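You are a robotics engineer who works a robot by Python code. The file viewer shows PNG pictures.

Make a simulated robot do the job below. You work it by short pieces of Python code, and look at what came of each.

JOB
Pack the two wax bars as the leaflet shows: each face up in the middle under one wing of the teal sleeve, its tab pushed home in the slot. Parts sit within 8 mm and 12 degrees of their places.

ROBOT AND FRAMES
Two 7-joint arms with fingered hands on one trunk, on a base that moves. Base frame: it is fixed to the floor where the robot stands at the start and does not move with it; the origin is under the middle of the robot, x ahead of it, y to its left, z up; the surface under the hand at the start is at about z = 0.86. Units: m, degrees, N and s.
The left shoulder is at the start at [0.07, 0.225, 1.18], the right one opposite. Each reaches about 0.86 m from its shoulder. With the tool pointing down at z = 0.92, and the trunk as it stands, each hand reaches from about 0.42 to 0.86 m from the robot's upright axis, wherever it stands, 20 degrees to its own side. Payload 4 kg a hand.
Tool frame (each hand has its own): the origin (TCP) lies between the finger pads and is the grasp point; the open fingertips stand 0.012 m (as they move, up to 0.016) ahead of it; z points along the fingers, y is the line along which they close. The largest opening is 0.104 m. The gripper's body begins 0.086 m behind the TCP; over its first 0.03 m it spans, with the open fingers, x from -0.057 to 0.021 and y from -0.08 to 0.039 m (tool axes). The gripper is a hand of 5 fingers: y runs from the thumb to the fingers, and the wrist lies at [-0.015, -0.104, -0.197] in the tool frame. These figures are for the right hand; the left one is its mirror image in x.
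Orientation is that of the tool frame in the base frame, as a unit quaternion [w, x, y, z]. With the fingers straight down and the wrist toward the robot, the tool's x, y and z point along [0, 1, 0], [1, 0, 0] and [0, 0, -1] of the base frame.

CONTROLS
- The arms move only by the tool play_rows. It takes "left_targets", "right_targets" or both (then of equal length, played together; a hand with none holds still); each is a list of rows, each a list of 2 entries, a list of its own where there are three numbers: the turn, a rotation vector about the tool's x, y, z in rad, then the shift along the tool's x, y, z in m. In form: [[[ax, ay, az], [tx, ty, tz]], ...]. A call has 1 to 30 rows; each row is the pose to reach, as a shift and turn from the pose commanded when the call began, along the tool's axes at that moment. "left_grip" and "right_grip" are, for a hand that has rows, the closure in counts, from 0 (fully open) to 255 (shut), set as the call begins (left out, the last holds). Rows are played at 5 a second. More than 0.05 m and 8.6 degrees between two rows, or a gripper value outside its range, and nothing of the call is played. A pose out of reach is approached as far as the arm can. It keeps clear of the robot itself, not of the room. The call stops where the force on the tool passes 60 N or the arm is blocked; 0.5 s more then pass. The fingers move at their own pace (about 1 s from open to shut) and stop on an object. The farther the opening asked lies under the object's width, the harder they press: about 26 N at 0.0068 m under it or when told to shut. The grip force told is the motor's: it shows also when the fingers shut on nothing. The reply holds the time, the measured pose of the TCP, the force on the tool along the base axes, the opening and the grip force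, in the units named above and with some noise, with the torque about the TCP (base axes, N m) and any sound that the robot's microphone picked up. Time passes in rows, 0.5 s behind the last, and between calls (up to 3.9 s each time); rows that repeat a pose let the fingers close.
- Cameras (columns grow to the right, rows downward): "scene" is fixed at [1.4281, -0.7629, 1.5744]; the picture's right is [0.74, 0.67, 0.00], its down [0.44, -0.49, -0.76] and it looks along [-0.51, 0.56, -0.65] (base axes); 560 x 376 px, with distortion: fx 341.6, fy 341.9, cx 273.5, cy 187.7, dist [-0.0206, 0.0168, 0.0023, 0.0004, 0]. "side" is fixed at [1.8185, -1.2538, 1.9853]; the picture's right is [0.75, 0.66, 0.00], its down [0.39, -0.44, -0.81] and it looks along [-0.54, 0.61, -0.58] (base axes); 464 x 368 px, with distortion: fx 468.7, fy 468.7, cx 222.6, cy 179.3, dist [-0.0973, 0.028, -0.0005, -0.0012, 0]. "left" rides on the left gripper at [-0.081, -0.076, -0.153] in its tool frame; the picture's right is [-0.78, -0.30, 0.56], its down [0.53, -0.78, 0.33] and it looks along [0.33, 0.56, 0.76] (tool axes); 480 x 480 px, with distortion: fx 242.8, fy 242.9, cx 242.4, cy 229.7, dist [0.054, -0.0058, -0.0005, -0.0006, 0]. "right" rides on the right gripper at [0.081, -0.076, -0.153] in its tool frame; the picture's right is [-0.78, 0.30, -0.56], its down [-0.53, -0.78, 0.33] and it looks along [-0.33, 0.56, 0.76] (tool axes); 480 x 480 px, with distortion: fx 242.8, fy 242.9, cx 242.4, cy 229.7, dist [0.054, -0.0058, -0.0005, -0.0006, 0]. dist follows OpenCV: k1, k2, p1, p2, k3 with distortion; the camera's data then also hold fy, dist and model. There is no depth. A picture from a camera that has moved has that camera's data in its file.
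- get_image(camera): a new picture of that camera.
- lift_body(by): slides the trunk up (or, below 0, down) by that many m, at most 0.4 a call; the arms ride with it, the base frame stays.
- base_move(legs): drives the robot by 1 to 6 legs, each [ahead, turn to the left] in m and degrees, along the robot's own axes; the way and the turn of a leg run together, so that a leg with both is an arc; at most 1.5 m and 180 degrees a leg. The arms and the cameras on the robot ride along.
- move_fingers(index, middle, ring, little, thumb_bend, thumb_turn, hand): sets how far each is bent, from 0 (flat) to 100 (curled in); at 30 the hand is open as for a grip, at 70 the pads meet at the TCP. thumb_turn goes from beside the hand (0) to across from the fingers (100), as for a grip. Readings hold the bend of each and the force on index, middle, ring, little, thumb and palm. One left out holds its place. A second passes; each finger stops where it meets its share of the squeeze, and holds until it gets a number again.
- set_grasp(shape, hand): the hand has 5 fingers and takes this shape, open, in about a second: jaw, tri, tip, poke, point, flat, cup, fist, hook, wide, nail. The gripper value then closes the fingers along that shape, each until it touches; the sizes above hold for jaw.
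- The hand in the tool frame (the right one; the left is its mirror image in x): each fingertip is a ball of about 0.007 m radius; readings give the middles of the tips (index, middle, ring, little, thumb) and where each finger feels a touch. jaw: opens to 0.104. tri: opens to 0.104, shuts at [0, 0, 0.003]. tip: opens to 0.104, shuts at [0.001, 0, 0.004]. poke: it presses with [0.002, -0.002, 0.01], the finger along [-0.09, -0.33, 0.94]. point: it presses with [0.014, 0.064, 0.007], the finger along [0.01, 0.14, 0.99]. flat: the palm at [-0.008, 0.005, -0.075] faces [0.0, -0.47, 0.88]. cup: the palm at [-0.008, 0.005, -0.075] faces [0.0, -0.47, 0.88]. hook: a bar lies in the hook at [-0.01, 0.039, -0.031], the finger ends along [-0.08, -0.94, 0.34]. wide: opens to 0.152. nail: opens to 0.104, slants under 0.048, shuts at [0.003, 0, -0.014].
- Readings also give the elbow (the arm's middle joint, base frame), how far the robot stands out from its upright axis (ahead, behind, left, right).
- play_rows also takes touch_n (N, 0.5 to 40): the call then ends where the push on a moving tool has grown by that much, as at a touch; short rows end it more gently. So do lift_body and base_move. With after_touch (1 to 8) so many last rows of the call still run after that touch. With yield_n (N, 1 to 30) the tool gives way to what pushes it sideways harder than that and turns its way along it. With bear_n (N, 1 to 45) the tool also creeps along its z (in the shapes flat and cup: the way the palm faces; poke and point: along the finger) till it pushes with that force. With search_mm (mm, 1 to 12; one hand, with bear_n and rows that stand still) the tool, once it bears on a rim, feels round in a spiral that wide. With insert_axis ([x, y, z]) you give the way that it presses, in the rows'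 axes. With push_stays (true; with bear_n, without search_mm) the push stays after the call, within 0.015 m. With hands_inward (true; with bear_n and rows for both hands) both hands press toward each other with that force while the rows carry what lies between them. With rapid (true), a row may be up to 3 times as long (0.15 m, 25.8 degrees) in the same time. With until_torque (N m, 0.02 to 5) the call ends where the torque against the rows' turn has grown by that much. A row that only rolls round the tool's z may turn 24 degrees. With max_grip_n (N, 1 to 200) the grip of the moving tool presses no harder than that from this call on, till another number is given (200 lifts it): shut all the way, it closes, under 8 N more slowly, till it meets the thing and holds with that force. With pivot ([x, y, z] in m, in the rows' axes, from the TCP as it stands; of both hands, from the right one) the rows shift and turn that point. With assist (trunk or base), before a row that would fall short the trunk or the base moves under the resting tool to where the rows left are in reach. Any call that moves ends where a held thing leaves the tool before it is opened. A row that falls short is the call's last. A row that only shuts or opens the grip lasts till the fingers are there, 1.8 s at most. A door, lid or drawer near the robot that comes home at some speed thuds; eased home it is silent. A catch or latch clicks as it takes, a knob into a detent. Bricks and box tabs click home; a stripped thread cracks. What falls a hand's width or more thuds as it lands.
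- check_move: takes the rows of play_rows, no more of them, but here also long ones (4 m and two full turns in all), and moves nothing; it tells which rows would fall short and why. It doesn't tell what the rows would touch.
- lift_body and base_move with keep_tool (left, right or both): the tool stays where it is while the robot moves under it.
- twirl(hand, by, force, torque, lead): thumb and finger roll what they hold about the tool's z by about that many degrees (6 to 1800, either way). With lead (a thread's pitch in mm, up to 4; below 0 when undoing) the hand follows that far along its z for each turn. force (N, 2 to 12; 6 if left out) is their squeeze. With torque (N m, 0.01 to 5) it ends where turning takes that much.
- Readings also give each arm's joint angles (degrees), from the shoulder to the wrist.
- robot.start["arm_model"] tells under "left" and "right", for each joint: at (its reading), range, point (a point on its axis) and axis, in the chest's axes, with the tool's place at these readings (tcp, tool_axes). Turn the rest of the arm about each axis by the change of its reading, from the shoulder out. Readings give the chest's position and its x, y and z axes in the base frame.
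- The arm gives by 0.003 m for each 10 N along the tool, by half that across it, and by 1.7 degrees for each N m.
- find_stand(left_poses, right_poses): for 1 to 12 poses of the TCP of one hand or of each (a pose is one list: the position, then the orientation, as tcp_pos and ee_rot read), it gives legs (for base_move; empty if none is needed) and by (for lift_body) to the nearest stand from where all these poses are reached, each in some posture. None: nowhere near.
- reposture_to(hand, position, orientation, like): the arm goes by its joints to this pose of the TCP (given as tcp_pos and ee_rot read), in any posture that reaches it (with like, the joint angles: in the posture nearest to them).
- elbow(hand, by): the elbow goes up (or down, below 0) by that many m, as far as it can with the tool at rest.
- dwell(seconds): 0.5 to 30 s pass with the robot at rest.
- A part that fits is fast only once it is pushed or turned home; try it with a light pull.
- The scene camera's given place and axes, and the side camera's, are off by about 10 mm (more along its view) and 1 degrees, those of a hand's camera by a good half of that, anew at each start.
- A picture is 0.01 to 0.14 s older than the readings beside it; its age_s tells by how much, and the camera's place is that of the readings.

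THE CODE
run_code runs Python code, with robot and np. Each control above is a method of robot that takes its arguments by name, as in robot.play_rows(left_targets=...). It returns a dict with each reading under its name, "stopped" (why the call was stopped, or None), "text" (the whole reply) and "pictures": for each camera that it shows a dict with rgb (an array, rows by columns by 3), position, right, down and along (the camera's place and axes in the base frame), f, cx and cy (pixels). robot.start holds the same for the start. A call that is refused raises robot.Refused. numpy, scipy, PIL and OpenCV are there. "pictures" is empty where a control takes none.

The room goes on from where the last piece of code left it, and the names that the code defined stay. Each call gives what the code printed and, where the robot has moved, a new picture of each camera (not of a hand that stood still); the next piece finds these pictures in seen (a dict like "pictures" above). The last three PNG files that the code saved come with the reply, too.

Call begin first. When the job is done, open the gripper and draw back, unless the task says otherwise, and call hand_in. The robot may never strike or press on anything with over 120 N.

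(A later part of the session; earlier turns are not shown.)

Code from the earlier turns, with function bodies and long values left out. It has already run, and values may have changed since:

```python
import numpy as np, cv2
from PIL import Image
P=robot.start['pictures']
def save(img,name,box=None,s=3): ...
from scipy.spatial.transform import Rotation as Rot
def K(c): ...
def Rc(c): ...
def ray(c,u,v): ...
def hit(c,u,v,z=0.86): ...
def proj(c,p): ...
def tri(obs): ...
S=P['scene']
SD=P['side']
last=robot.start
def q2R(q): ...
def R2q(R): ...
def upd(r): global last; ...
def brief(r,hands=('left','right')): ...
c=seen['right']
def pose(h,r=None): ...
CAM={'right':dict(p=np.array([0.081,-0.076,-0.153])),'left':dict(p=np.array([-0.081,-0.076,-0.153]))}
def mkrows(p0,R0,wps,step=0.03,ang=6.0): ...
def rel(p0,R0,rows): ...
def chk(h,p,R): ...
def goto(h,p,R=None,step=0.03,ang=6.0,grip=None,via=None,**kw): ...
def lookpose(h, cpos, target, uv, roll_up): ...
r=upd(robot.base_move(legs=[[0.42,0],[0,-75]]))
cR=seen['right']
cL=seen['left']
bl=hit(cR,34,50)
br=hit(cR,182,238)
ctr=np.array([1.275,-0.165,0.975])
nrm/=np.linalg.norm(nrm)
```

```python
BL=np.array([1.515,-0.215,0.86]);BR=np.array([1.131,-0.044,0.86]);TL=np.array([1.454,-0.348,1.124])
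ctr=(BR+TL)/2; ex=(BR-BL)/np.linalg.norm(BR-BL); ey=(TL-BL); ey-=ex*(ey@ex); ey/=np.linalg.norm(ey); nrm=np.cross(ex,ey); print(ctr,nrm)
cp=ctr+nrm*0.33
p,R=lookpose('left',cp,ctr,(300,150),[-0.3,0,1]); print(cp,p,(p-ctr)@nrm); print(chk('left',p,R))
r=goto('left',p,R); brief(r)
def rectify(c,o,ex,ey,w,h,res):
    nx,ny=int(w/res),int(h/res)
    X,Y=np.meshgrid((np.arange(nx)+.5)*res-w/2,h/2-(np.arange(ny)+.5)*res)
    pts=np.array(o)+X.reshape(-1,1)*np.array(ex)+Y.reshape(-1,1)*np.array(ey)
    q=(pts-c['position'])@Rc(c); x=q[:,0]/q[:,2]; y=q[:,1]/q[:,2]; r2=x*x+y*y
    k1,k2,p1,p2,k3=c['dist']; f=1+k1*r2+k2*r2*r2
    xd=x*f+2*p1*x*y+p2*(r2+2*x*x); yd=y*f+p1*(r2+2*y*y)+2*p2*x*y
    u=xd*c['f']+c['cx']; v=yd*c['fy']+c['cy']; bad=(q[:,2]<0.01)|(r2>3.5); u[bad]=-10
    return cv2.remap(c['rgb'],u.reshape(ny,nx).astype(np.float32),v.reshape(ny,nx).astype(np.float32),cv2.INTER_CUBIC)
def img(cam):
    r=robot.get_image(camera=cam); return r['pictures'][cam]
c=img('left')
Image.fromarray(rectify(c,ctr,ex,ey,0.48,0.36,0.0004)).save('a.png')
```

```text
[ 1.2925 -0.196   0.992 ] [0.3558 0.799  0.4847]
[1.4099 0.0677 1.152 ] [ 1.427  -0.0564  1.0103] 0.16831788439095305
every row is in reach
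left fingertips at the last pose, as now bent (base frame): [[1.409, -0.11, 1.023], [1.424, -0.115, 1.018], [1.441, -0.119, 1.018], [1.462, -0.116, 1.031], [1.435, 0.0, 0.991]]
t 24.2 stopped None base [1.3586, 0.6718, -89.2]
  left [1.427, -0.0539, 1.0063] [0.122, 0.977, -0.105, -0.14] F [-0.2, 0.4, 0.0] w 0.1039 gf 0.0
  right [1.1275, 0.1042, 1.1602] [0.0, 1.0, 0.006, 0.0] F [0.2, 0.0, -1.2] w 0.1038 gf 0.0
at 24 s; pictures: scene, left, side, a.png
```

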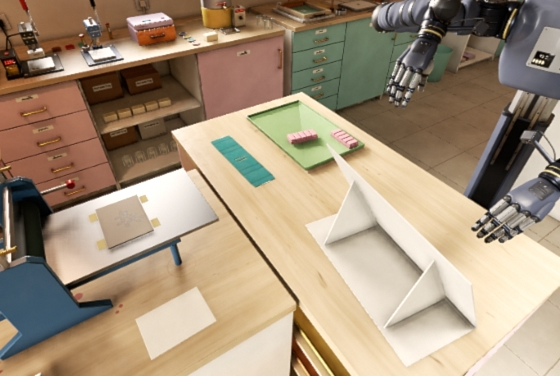

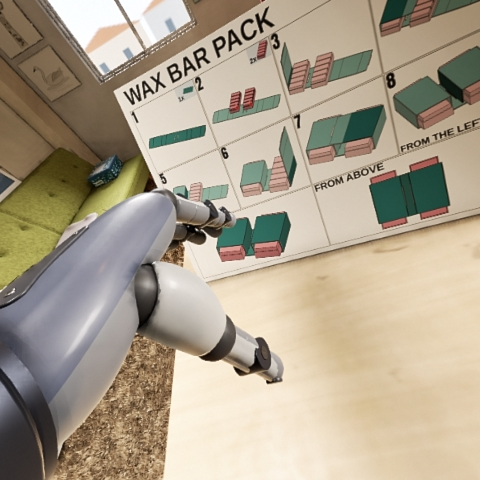

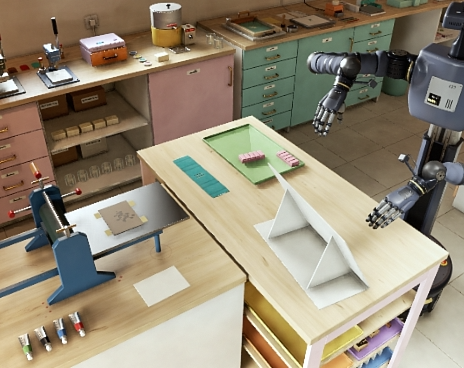

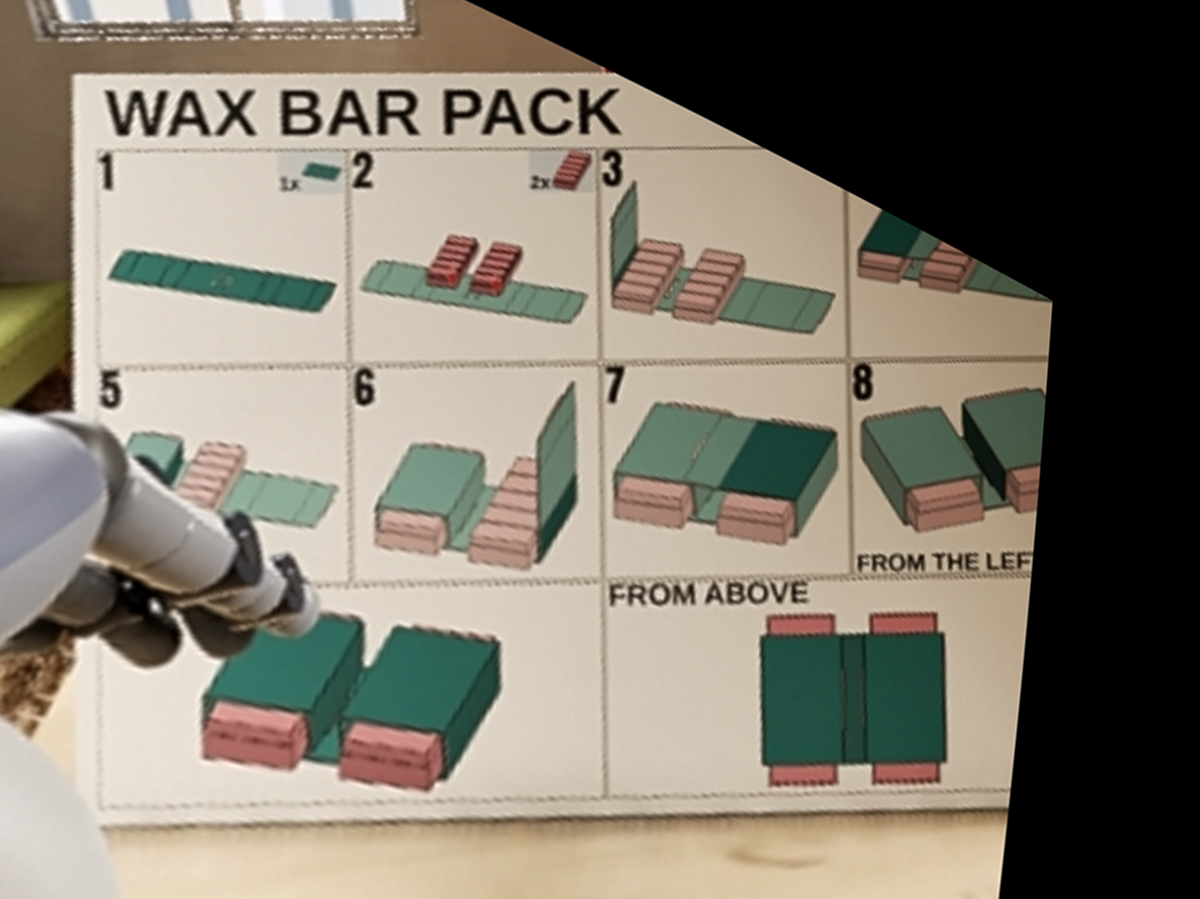

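```python
r=upd(robot.set_grasp(shape='fist',hand='left'))
views=[]
for i,(a,b) in enumerate([(0.10,0.03),(-0.09,0.03),(0.06,-0.07)]):
    t=ctr+ex*a+ey*b; cp=t+nrm*0.23
    p,R=lookpose('left',cp,t,(320,160),[-0.3,0,1]); print(p,(p-ctr)@nrm)
    tx=chk('left',p,R); print(tx)
    if 'every row' in tx and p[2]>0.93:
        r=goto('left',p,R); brief(r,['left']); c=img('left'); views.append(c)
        Image.fromarray(rectify(c,t,ex,ey,0.26,0.20,0.00022)).save('abc'[i]+'.png')
    else:
        cp=cp+ey*0.08
        p,R=lookpose('left',cp,t,(320,160),[-0.3,0,1]); print(p,(p-ctr)@nrm)
        if p[2]>0.93:
            r=goto('left',p,R); brief(r,['left']); c=img('left'); views.append(c)
            Image.fromarray(rectify(c,t,ex,ey,0.26,0.20,0.00022)).save('abc'[i]+'.png')
```

```text
[ 1.3019 -0.1183  0.9981] 0.06842711615487053
every row is in reach
left fingertips at the last pose, as now bent (base frame): [[1.309, -0.098, 1.051], [1.325, -0.099, 1.044], [1.341, -0.098, 1.044], [1.355, -0.1, 1.045], [1.271, -0.135, 1.039]]
t 27.3 stopped None base [1.3586, 0.6717, -89.2]
  left [1.3006, -0.1178, 0.9994] [0.164, 0.974, -0.093, -0.125] F [-0.5, 0.6, 0.4] w 0.0961 gf 0.1
[ 1.4755 -0.1956  0.9981] 0.06842711615487056
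left hand would fall short: row 2 (row 2: the arm is stretched; short by 0.048 m and 0.0 degrees; no clear posture reaches the last pose from here; it does with the base 0.1 m ahead and 0.0 to the left; with assist the robot looks for a place from which the rows are in reach)
left fingertips at the last pose, as now bent (base frame): [[1.486, -0.173, 1.052], [1.502, -0.175, 1.048], [1.517, -0.175, 1.047], [1.53, -0.176, 1.049], [1.459, -0.204, 1.027]]
[ 1.4816 -0.1906  1.0419] 0.0957875988659483
t 28.9 stopped None base [1.3586, 0.6717, -89.2]
  left [1.3874, -0.1528, 1.0215] [0.091, 0.987, -0.096, -0.093] F [-0.5, 0.2, 0.1] w 0.0961 gf 0.1
[ 1.3582 -0.0903  0.9107] 0.06842711615487056
every row is in reach
left fingertips at the last pose, as now bent (base frame): [[1.37, -0.066, 0.962], [1.386, -0.069, 0.959], [1.401, -0.068, 0.958], [1.414, -0.07, 0.96], [1.343, -0.097, 0.938]]
[ 1.3643 -0.0853  0.9545] 0.09578759886594829
t 30.4 stopped None base [1.3586, 0.6718, -89.2]
  left [1.3659, -0.0854, 0.9545] [0.013, 0.993, -0.107, -0.049] F [0.6, -0.2, 0.2] w 0.0961 gf 0.0
at 30 s; pictures: scene, left, side, a.png, b.png, c.png
```

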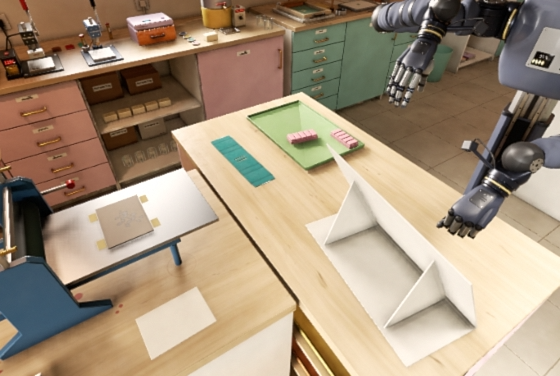

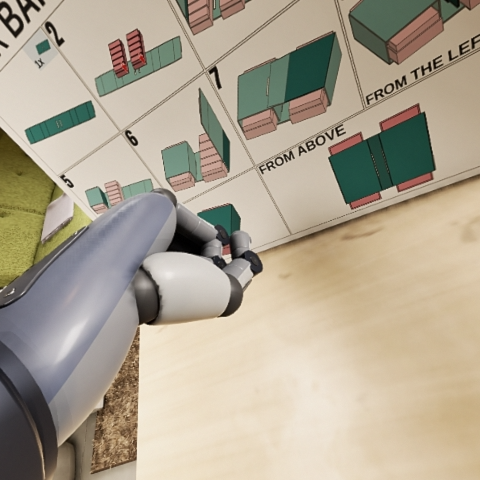

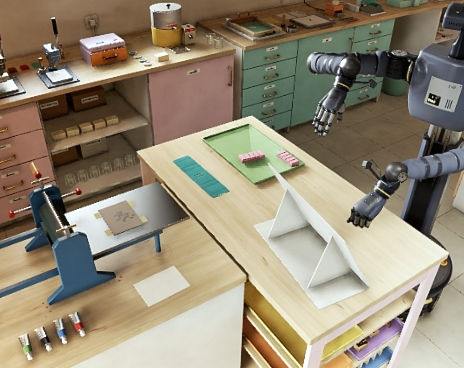

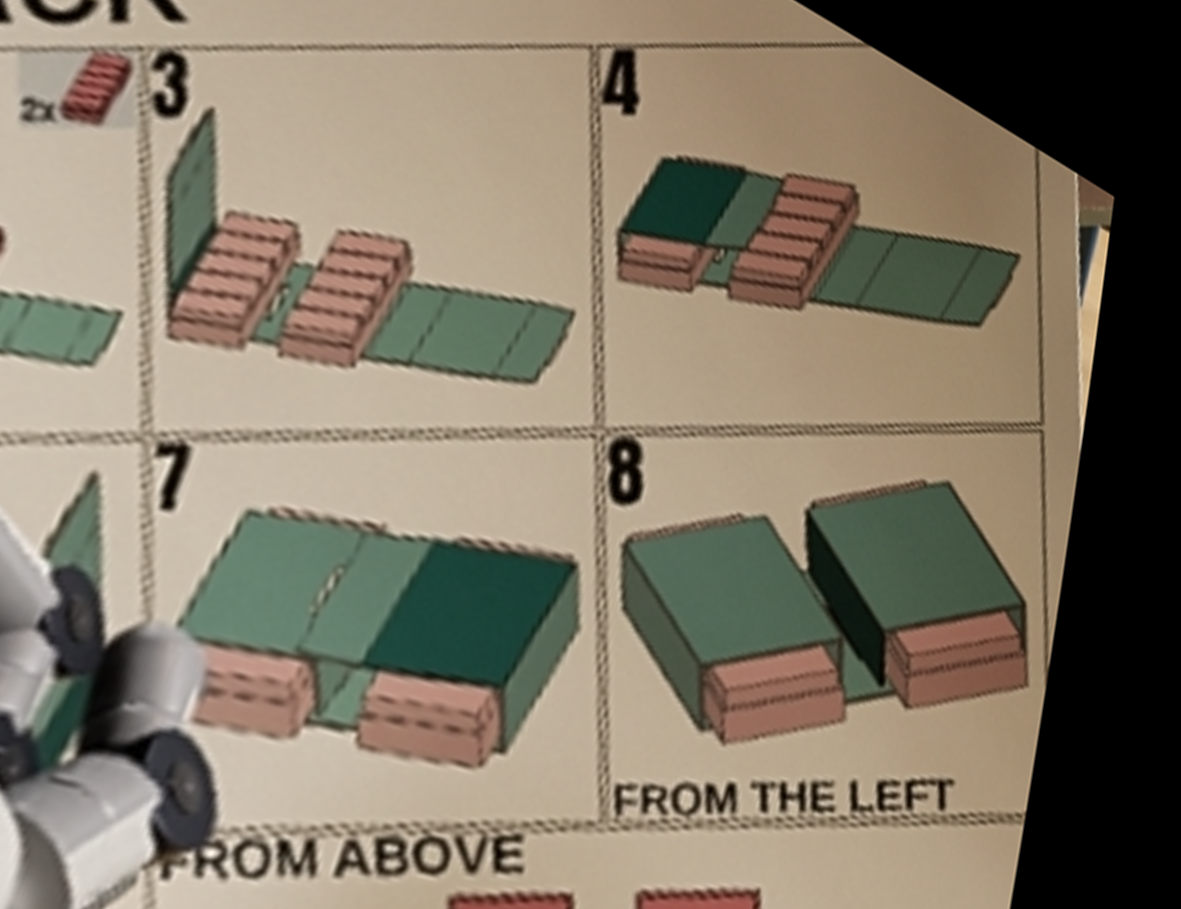

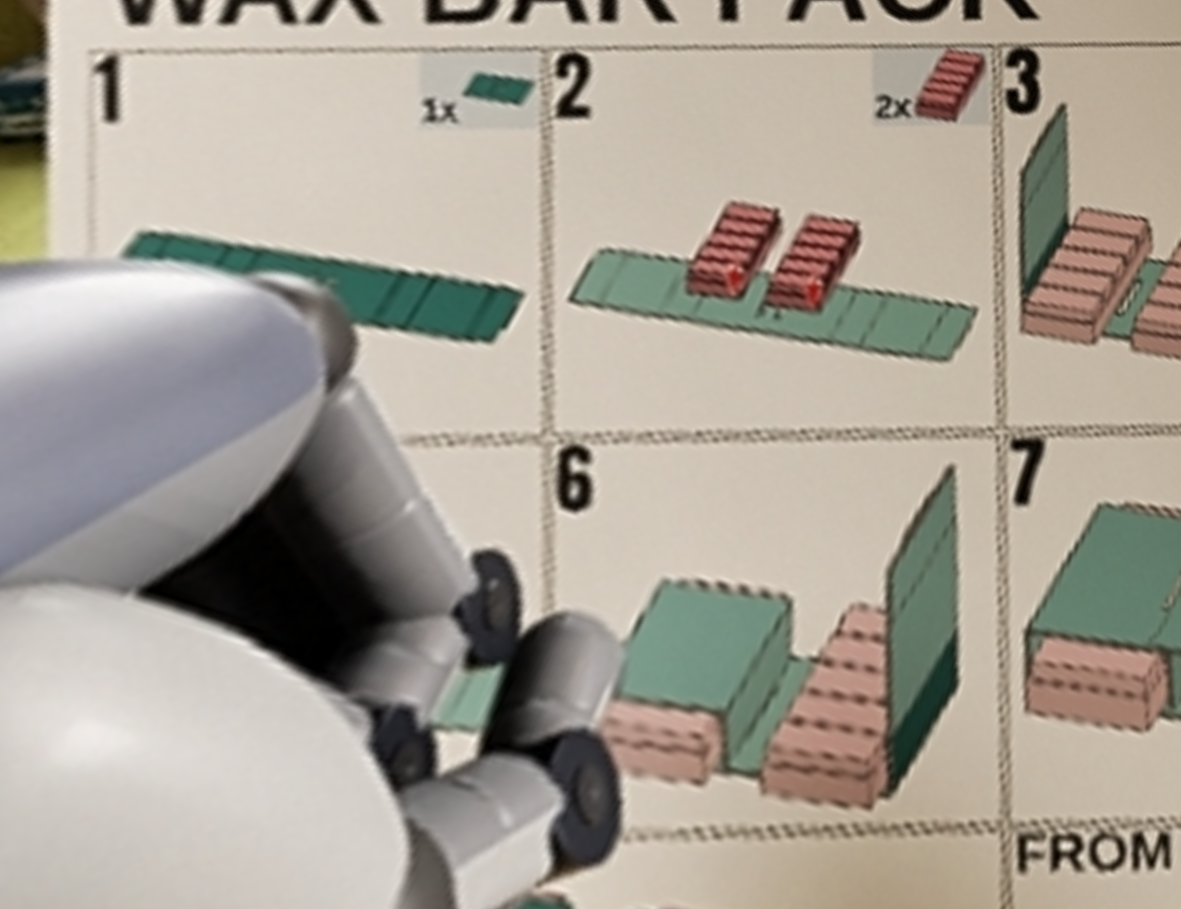

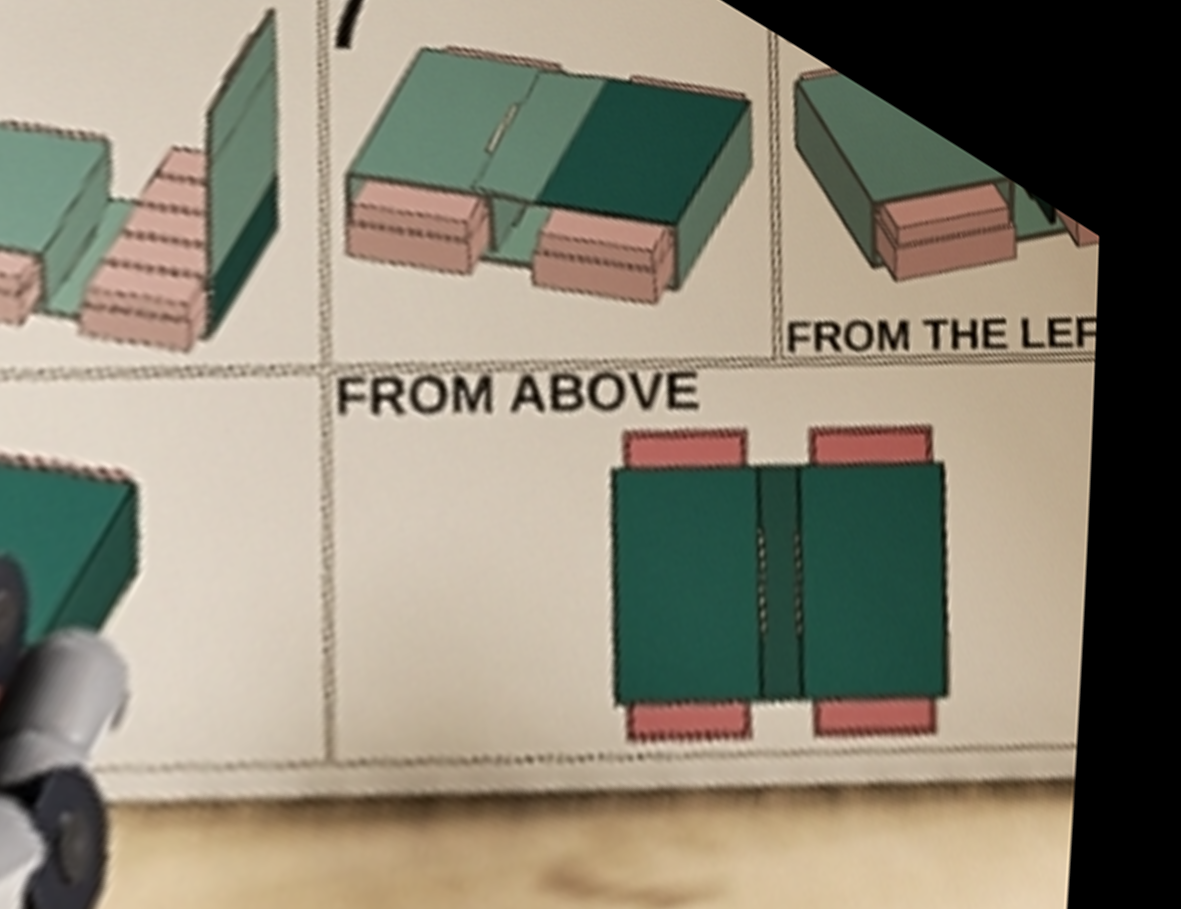

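```python
def Rdown(yaw):
    # fingers down; tool y (thumb->fingers) at azimuth yaw
    a=np.radians(yaw); y=np.array([np.cos(a),np.sin(a),0]); z=np.array([0,0,-1.]); return np.array([np.cross(y,z),y,z]).T
r=goto('left',[1.55,0.15,1.2],Rdown(-89),via=[([1.42,0.03,1.05],Rdown(-89))]); brief(r,['left'])
r=upd(robot.set_grasp(shape='jaw',hand='left'))
p=np.array([0.80,0.20,1.02]);R=Rdown(-140)
print(chk('right',p,R))
r=goto('right',p,R); brief(r,['right'])
c=img('right'); vb1=c
Image.fromarray(rectify(c,[0.82,0.17,0.885],[0,-1,0],[1,0,0],0.4,0.4,0.0004)).save('a.png')
```

```text
t 33.7 stopped None base [1.3586, 0.6717, -89.2]
  left [1.5504, 0.1481, 1.1999] [-0.001, 1.0, 0.008, 0.0] F [0.3, -0.7, 0.8] w 0.0961 gf 0.1
every row is in reach
right fingertips at the last pose, as now bent (base frame): [[0.759, 0.159, 1.017], [0.747, 0.172, 1.016], [0.736, 0.185, 1.02], [0.728, 0.197, 1.039], [0.845, 0.239, 1.018]]
t 37.9 stopped None base [1.3586, 0.6717, -89.2]
  right [0.7976, 0.2017, 1.019] [0.001, 0.905, -0.425, 0.003] F [0.3, 0.2, 0.5] w 0.1038 gf 0.0
at 38 s; pictures: scene, right, left, side, a.png
```

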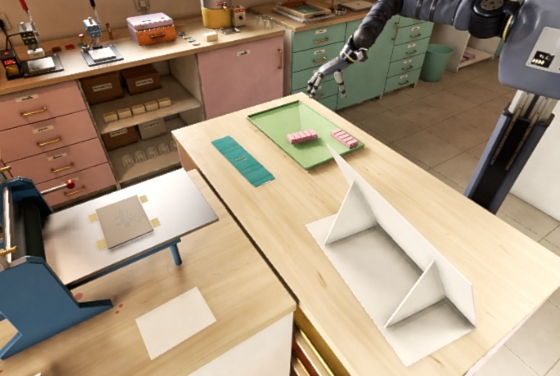

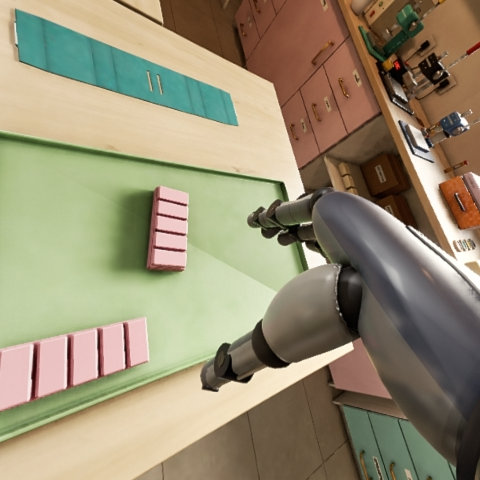

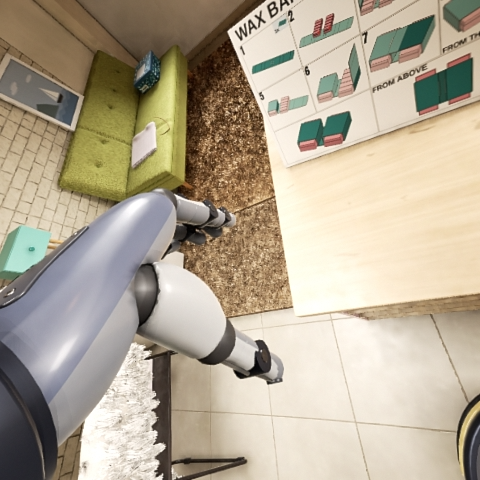

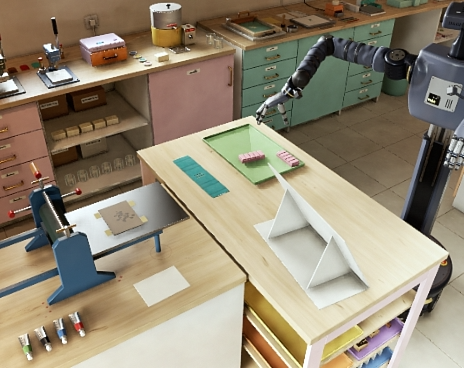

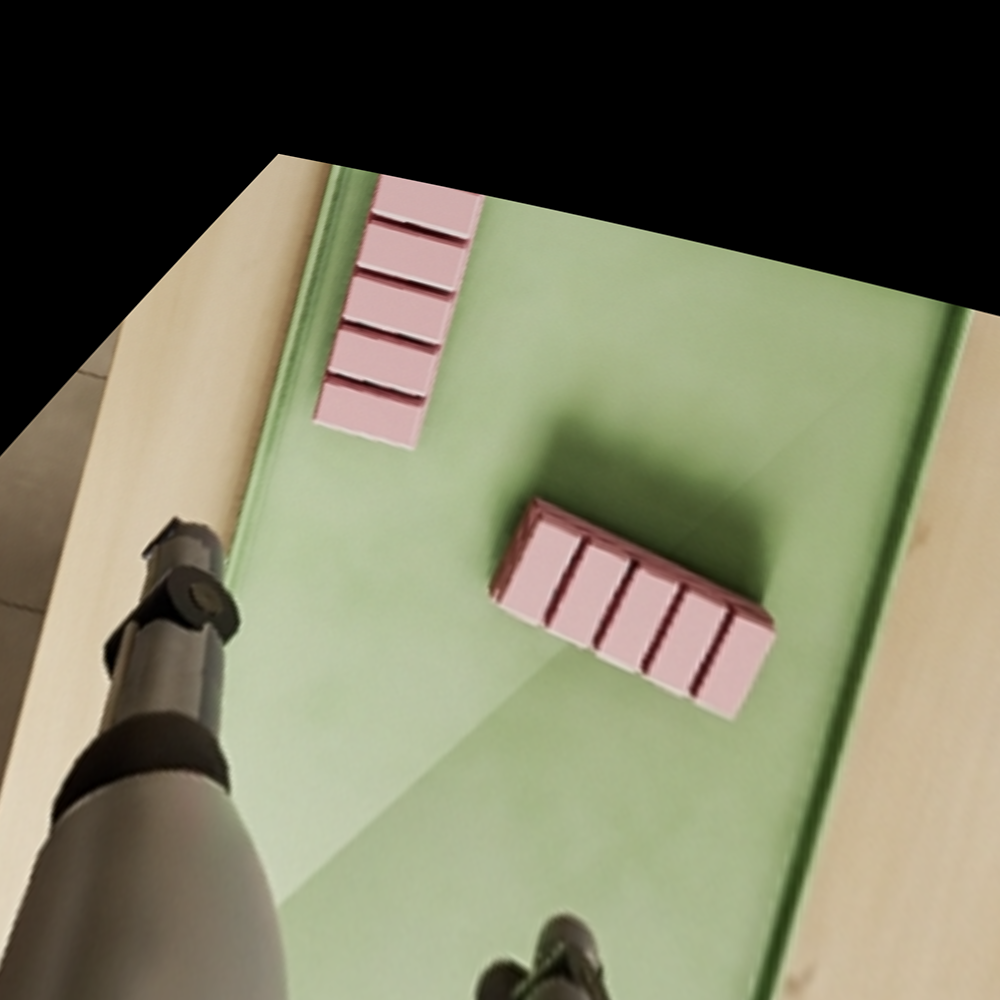

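```python
save(vb1['rgb'],'a.png',(0,0,260,140),5)
Image.fromarray(rectify(vb1,[0.675,-0.128,0.86],[0.974,-0.225,0],[0.225,0.974,0],0.42,0.16,0.0003)).save('b.png')
Image.fromarray(rectify(P['right'],[0.675,-0.128,0.86],[0.974,-0.225,0],[0.225,0.974,0],0.42,0.16,0.0003)).save('c.png')
```

```text
at 38 s; pictures: a.png, b.png, c.png
```

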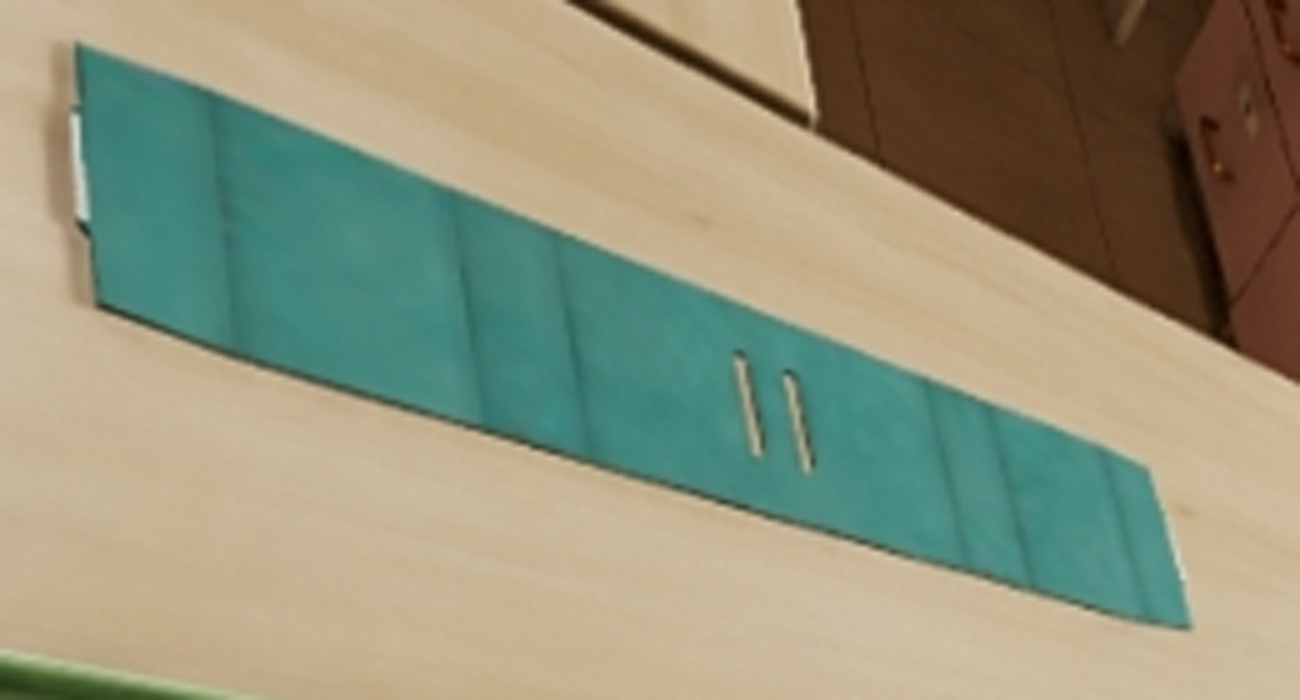

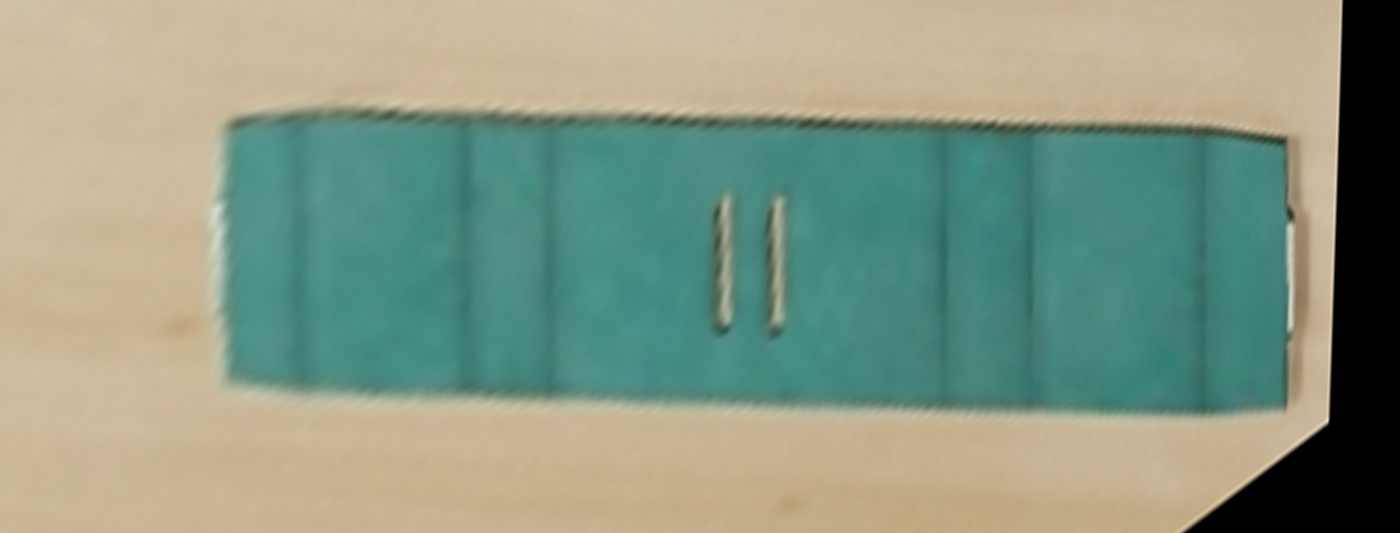

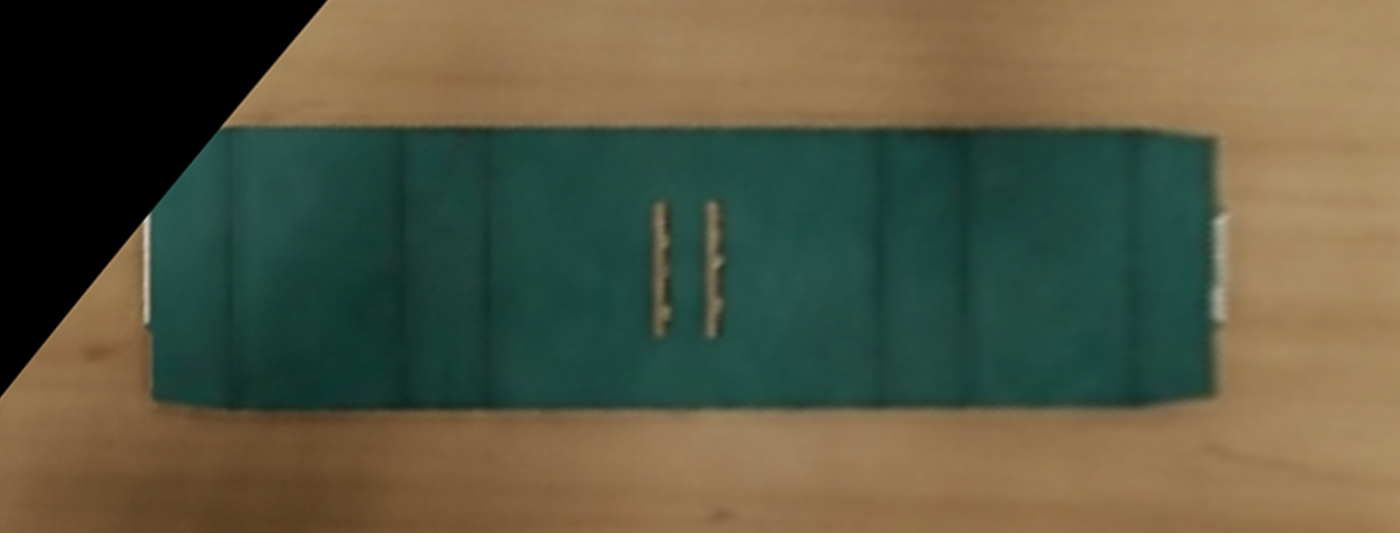

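```python
VR=[]
def snap(h,store=None):
    r=robot.get_image(camera=h); c=dict(r['pictures'][h])
    # tool pose implied by the camera's given pose
    U,_,Vt=np.linalg.svd(Rc(c)); Rw=U@Vt
    c['Rt']=Rw@CAM[h]['R'].T; c['pt']=np.array(c['position'])-c['Rt']@CAM[h]['p']; c['hand']=h
    if store is not None: store.append(c)
    return c
tgt=np.array([0.86,0.18,0.88])
for yaw,hgt,uv in [(-140,0.10,(130,250)),(-104,0.09,(150,200)),(-70,0.10,(150,160)),(-35,0.12,(160,200)),(-104,0.2,(170,130))]:
    R=Rdown(yaw); c=P['right']; d=R@CAM['right']['R']@np.array([(uv[0]-c['cx'])/c['f'],(uv[1]-c['cy'])/c['f'],1])
    cz=0.86+hgt+0.153; cp=tgt+d*(cz-tgt[2])/d[2]; p=cp-R@CAM['right']['p']
    tx=chk('right',p,R); print(yaw,p,tx[:150])
    if 'every row' in tx:
        r=goto('right',p,R); robot.dwell(seconds=0.5); snap('right',VR)
def mosaic(ims,n=3):
    ims=list(ims)
    while len(ims)%n: ims.append(np.zeros_like(ims[0]))
    return np.vstack([np.hstack(ims[i:i+n]) for i in range(0,len(ims),n)])
Image.fromarray(mosaic([c['rgb'] for c in VR])).save('a.png')
```

```text
-140 [0.8127 0.2401 0.96  ] every row is in reach
right fingertips at the last pose, as now bent (base frame): [[0.774, 0.198, 0.959], [0.762, 0.21, 0.958], [0.751, 0.223, 0.962]
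-104 [0.7881 0.2518 0.95  ] every row is in reach
right fingertips at the last pose, as now bent (base frame): [[0.781, 0.195, 0.947], [0.764, 0.198, 0.946], [0.747, 0.202, 0.95]
-70 [0.7212 0.2363 0.96  ] every row is in reach
right fingertips at the last pose, as now bent (base frame): [[0.748, 0.184, 0.957], [0.732, 0.177, 0.956], [0.716, 0.171, 0.96]
-35 [0.7518 0.159  0.98  ] every row is in reach
right fingertips at the last pose, as now bent (base frame): [[0.802, 0.13, 0.976], [0.793, 0.116, 0.975], [0.783, 0.102, 0.979]
-104 [0.7956 0.4581 1.06  ] every row is in reach
right fingertips at the last pose, as now bent (base frame): [[0.787, 0.398, 1.058], [0.77, 0.401, 1.057], [0.754, 0.405, 1.061]
at 50 s; pictures: scene, right, side, a.png
```

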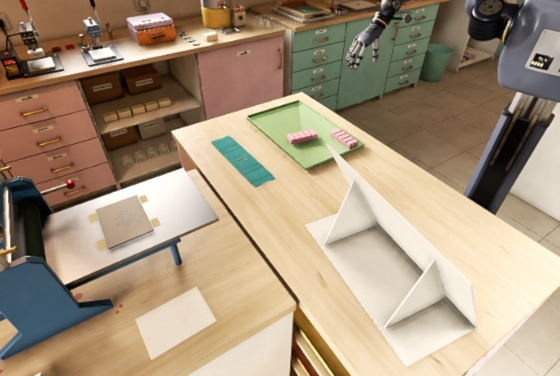

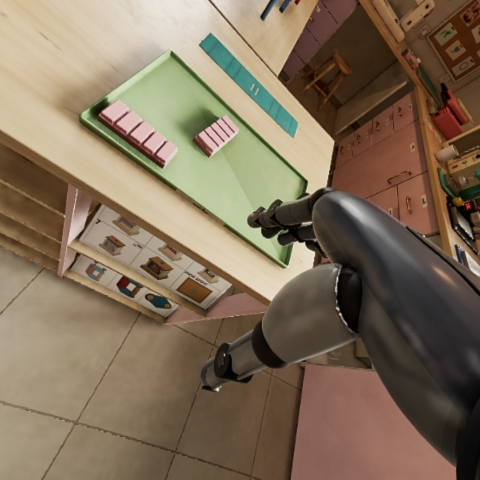

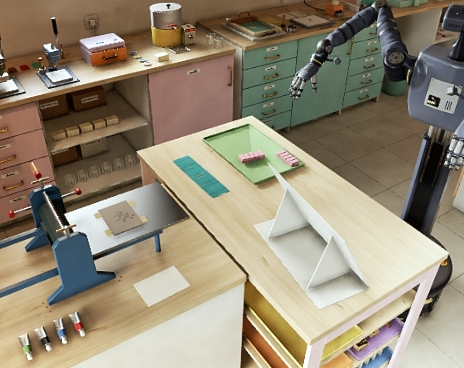

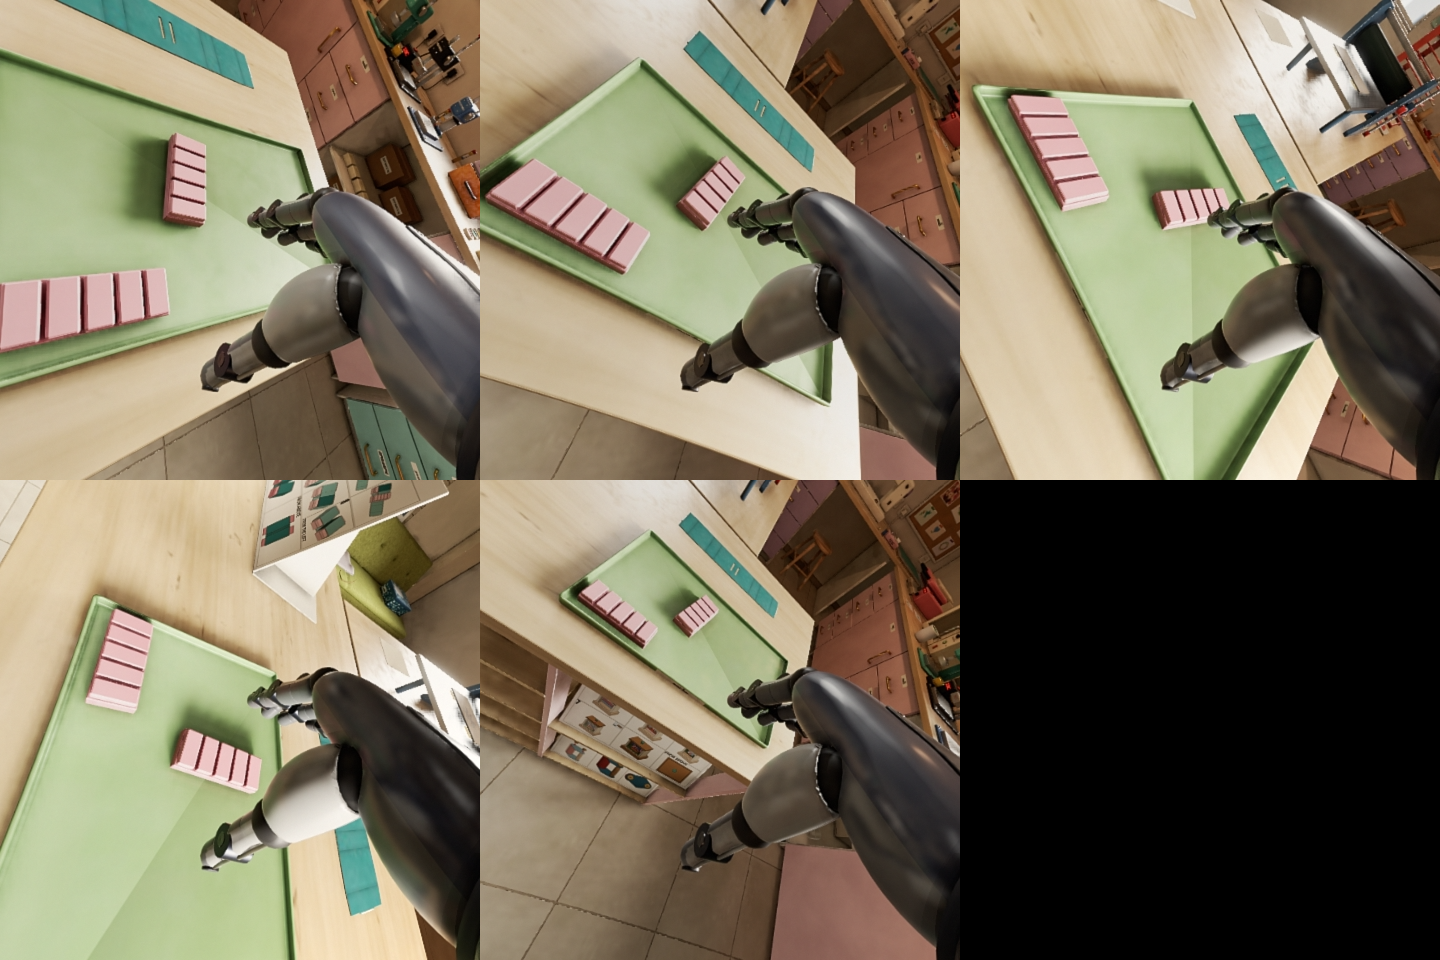

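```python
def viewpose(h,R,tgt,uv,dist):
    c=P[h]; d=R@CAM[h]['R']@np.array([(uv[0]-c['cx'])/c['f'],(uv[1]-c['cy'])/c['f'],1]); d/=np.linalg.norm(d)
    return np.array(tgt)-d*dist-R@CAM[h]['p']
def Rt_(R,ax,deg): return R@Rot.from_rotvec(np.radians(deg)*np.eye(3)['xyz'.index(ax)]).as_matrix()
for yaw,ax,a,uv,dist in [(-104,'x',-25,(150,150),0.33),(-104,'x',20,(120,260),0.3),(-104,'y',25,(130,240),0.3),(-104,'y',-20,(130,160),0.3),(-85,'y',10,(130,160),0.3),(-120,'x',10,(130,180),0.33),(-55,'x',10,(150,180),0.3)]:
    R=Rt_(Rdown(yaw),ax,a); p=viewpose('right',R,tgt,uv,dist)
    tx=chk('right',p,R); print(yaw,ax,a,p,tx[:100])
    if 'every row' in tx and p[2]>0.95:
        r=goto('right',p,R); robot.dwell(seconds=0.5); snap('right',VR)
from scipy.optimize import least_squares
from scipy.sparse import lil_matrix
def handmask(h):
    m=np.full((480,480),255,np.uint8)
    poly=np.array([(238,205),(330,178),(420,220),(480,260),(480,480),(440,480),(355,350),(260,385),(205,402),(192,370),(255,310),(300,262),(240,235)])
    if h=='left': poly[:,0]=484-poly[:,0]
    cv2.fillPoly(m,[poly.astype(np.int32)],0); return m
sift=cv2.SIFT_create(contrastThreshold=0.015)
def feats(c):
    if 'kp' not in c:
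        g=cv2.cvtColor(c['rgb'],cv2.COLOR_RGB2GRAY); g=cv2.createCLAHE(2.0,(4,4)).apply(g)
        kp,de=sift.detectAndCompute(g,handmask(c['hand']))
        uv=np.array([k.pt for k in kp])-0.25
        c['kp']=uv; c['de']=np.sqrt(de/de.sum(1,keepdims=True)); c['sz']=np.array([k.size for k in kp])
        n=cv2.undistortPoints(uv.reshape(-1,1,2),K(c),np.array(c['dist'],float))[:,0]; c['n']=np.c_[n,np.ones(len(n))]
def campose(c,x):
    h=c['hand']; return c['pt']+c['Rt']@(CAM[h]['p']+x[:3]), c['Rt']@CAM[h]['R']@Rot.from_rotvec(x[3:6]).as_matrix()
def pairs(V):
    out=[]
    for c in V: feats(c)
    bf=cv2.BFMatcher()
    for i in range(len(V)):
        for j in range(i+1,len(V)):
            m=bf.knnMatch(V[i]['de'],V[j]['de'],k=2)
            g=[(a.queryIdx,a.trainIdx) for a,b in m if a.distance<0.75*b.distance and V[i]['sz'][a.queryIdx]<10]
            if len(g)>5: g=np.array(g); out.append((i,j,V[i]['n'][g[:,0]],V[j]['n'][g[:,1]]))
    return out
def epi(V,prs,x):
    res=[]; cp=[campose(c,x) for c in V]
    for i,j,a,b in prs:
        (pi,Ri),(pj,Rj)=cp[i],cp[j]; t=pj-pi; da=a@Ri.T; db=b@Rj.T
        la=np.cross(t,db)@Ri; lb=np.cross(da,t)@Rj
        e=(la*a).sum(1); res.append(243*e/np.sqrt((la[:,:2]**2).sum(1)+(lb[:,:2]**2).sum(1)))
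    return np.concatenate(res)
def calib(V):
    prs=pairs(V); x=np.zeros(6)
    for fs in (3,1,0.5):
        s=least_squares(lambda x:np.r_[epi(V,prs,x),x[:3]/0.02,x[3:]/0.03],x,loss='cauchy',f_scale=fs,x_scale=0.01); x=s.x
    e=epi(V,prs,x); e0=epi(V,prs,x*0); print(len(e),'inl',(abs(e)<1).sum(),'med',np.median(abs(e)),'before',np.median(abs(e0)))
    print('x',x[:3]*1000,np.degrees(x[3:]),'sd',np.sqrt(np.diag(np.linalg.inv(s.jac.T@s.jac)))*0.4*np.r_[1000,1000,1000,57,57,57])
    return x
xR=calib(VR)
Image.fromarray(mosaic([c['rgb'] for c in VR[5:]])).save('a.png')
```

```text
-104 x -25 [0.7814 0.365  0.9178] every row is in reach
right fingertips at the last pose, as now bent (base frame): [[0.776, 0.312, 0
-104 x 20 [0.7743 0.1594 1.0094] every row is in reach
right fingertips at the last pose, as now bent (base frame): [[0.768, 0.107, 0
-104 y 25 [0.7428 0.2387 0.9618] every row is in reach
right fingertips at the last pose, as now bent (base frame): [[0.736, 0.181, 0
-104 y -20 [0.796  0.2916 1.0088] every row is in reach
right fingertips at the last pose, as now bent (base frame): [[0.786, 0.235, 1
-85 y 10 [0.7109 0.2601 0.947 ] every row is in reach
right fingertips at the last pose, as now bent (base frame): [[0.723, 0.205, 0
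-120 x 10 [0.7909 0.301  1.0216] every row is in reach
right fingertips at the last pose, as now bent (base frame): [[0.768, 0.25, 1.
-55 x 10 [0.737  0.181  0.9906] every row is in reach
right fingertips at the last pose, as now bent (base frame): [[0.773, 0.14, 0.
2019 inl 1029 med 0.9559609710913536 before 2.2046601317929784
x [2.6529 4.1095 4.9061] [ 0.1454  1.2764 -0.1149] sd [0.2236 0.3108 0.5157 0.0286 0.033  0.0302]
at 64 s; pictures: scene, right, side, a.png
```

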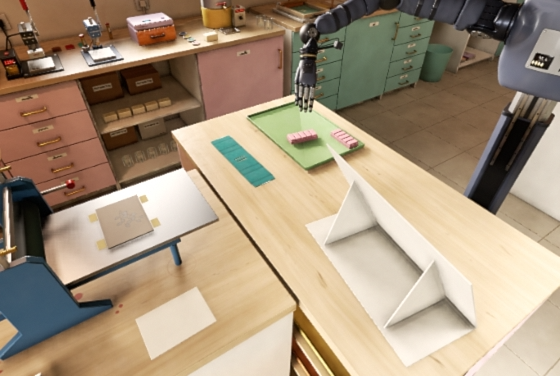

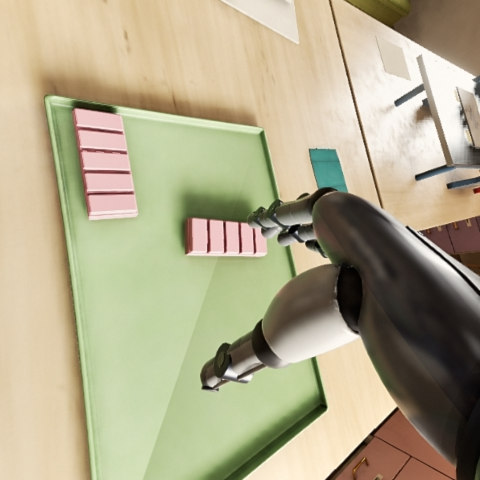

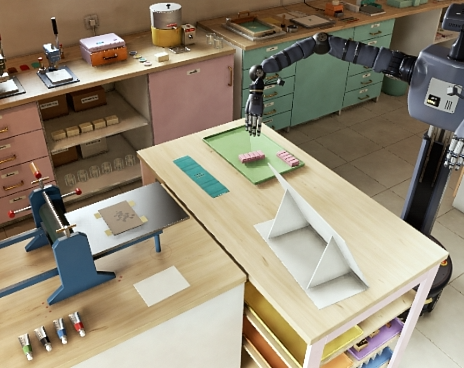

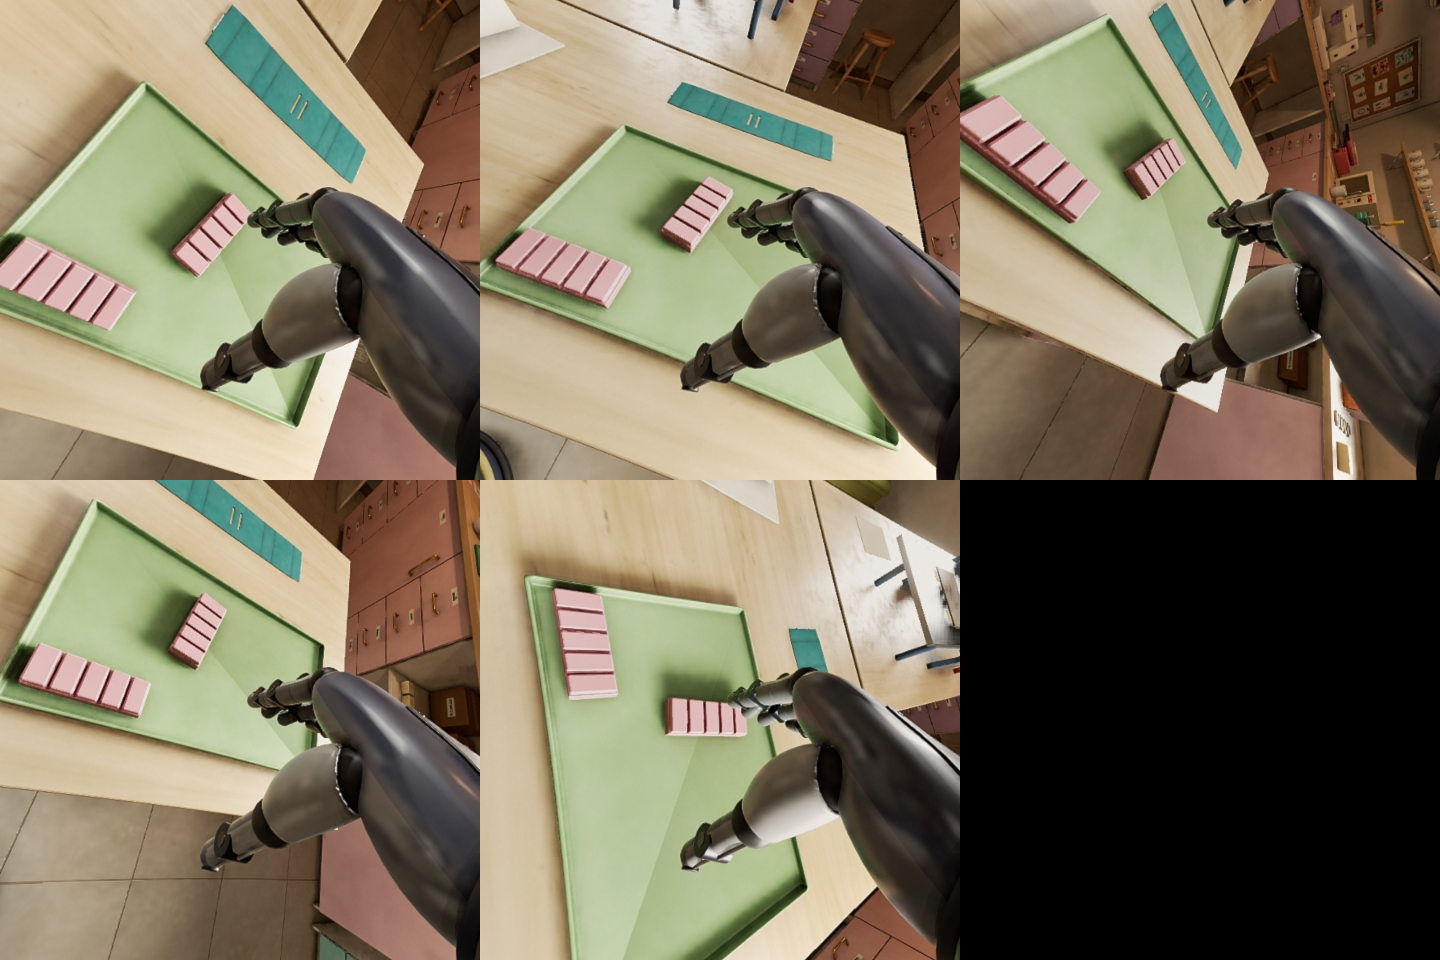

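```python
XC={'right':xR,'left':np.zeros(6)}
def fix(c):
    d=dict(c); p,R=campose(c,XC[c['hand']]); d['position']=p; d['right'],d['down'],d['along']=R.T; return d
def sweep(V,ctr,w,h,zs,az=0,res=0.0005):
    a=np.radians(az); e1=np.array([np.cos(a),np.sin(a),0]); e2=np.array([-np.sin(a),np.cos(a),0]); out=[]
    use=[]
    for c in V:
        c=fix(c); uv=proj(c,[[ctr[0],ctr[1],np.mean(zs)]+e1*i*w/2+e2*j*h/2 for i in(-1,0,1) for j in(-1,0,1)])
        if (uv>2).all() and (uv<477).all() and all(handmask(c['hand'])[int(v),int(u)] for u,v in uv): use.append(c)
    for z in zs:
        ims=[cv2.cvtColor(rectify(c,[ctr[0],ctr[1],z],e1,e2,w,h,res),cv2.COLOR_RGB2GRAY).astype(float).ravel() for c in use]
        ims=np.array([(i-i.mean())/i.std() for i in ims]); out.append(ims.mean(0).var())
    k=int(np.argmax(out)); print(len(use),'views best z',round(zs[k],4),round(out[k],3))
    return zs[k],use
zs=np.arange(0.845,0.905,0.0005)
zb,useB=sweep(VR,(0.90,0.215),0.07,0.025,zs,-14)
za,useA=sweep(VR,(0.778,0.115),0.07,0.025,zs,64)
zsl,useS=sweep(VR,(0.68,-0.125),0.05,0.06,zs,-14)
zt,useT=sweep(VR,(0.89,0.005),0.04,0.04,zs,-14)
def avg(use,o,az,w,h,res):
    a=np.radians(az); e1=np.array([np.cos(a),np.sin(a),0]); e2=np.array([-np.sin(a),np.cos(a),0])
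    return np.median([rectify(c,o,e1,e2,w,h,res) for c in use],0).astype(np.uint8)
def grid(im,res,step=0.01):
    im=im.copy(); H,W=im.shape[:2]
    for k in range(-40,41):
        x=int(round(W/2+k*step/res)); y=int(round(H/2+k*step/res)); col=(255,0,0) if k==0 else (0,0,255)
        L=14 if k%5 else 30
        if 0<=x<W: cv2.line(im,(x,0),(x,L),col,1); cv2.line(im,(x,H-L),(x,H),col,1)
        if 0<=y<H: cv2.line(im,(0,y),(L,y),col,1); cv2.line(im,(W-L,y),(W,y),col,1)
    cv2.drawMarker(im,(W//2,H//2),(255,0,0),cv2.MARKER_CROSS,14,1); return im
Image.fromarray(grid(avg(useB,[0.90,0.215,zb],-14,0.2,0.12,0.0002),0.0002)).save('a.png')
Image.fromarray(grid(avg(useA,[0.778,0.115,za],64,0.2,0.12,0.0002),0.0002)).save('b.png')
Image.fromarray(grid(avg(useS,[0.68,-0.125,zsl],-14,0.4,0.14,0.0003),0.0003)).save('c.png')
```

```text
9 views best z 0.8805 0.868
8 views best z 0.881 0.843
6 views best z 0.859 0.711
8 views best z 0.855 0.729
at 64 s; pictures: a.png, b.png, c.png
```

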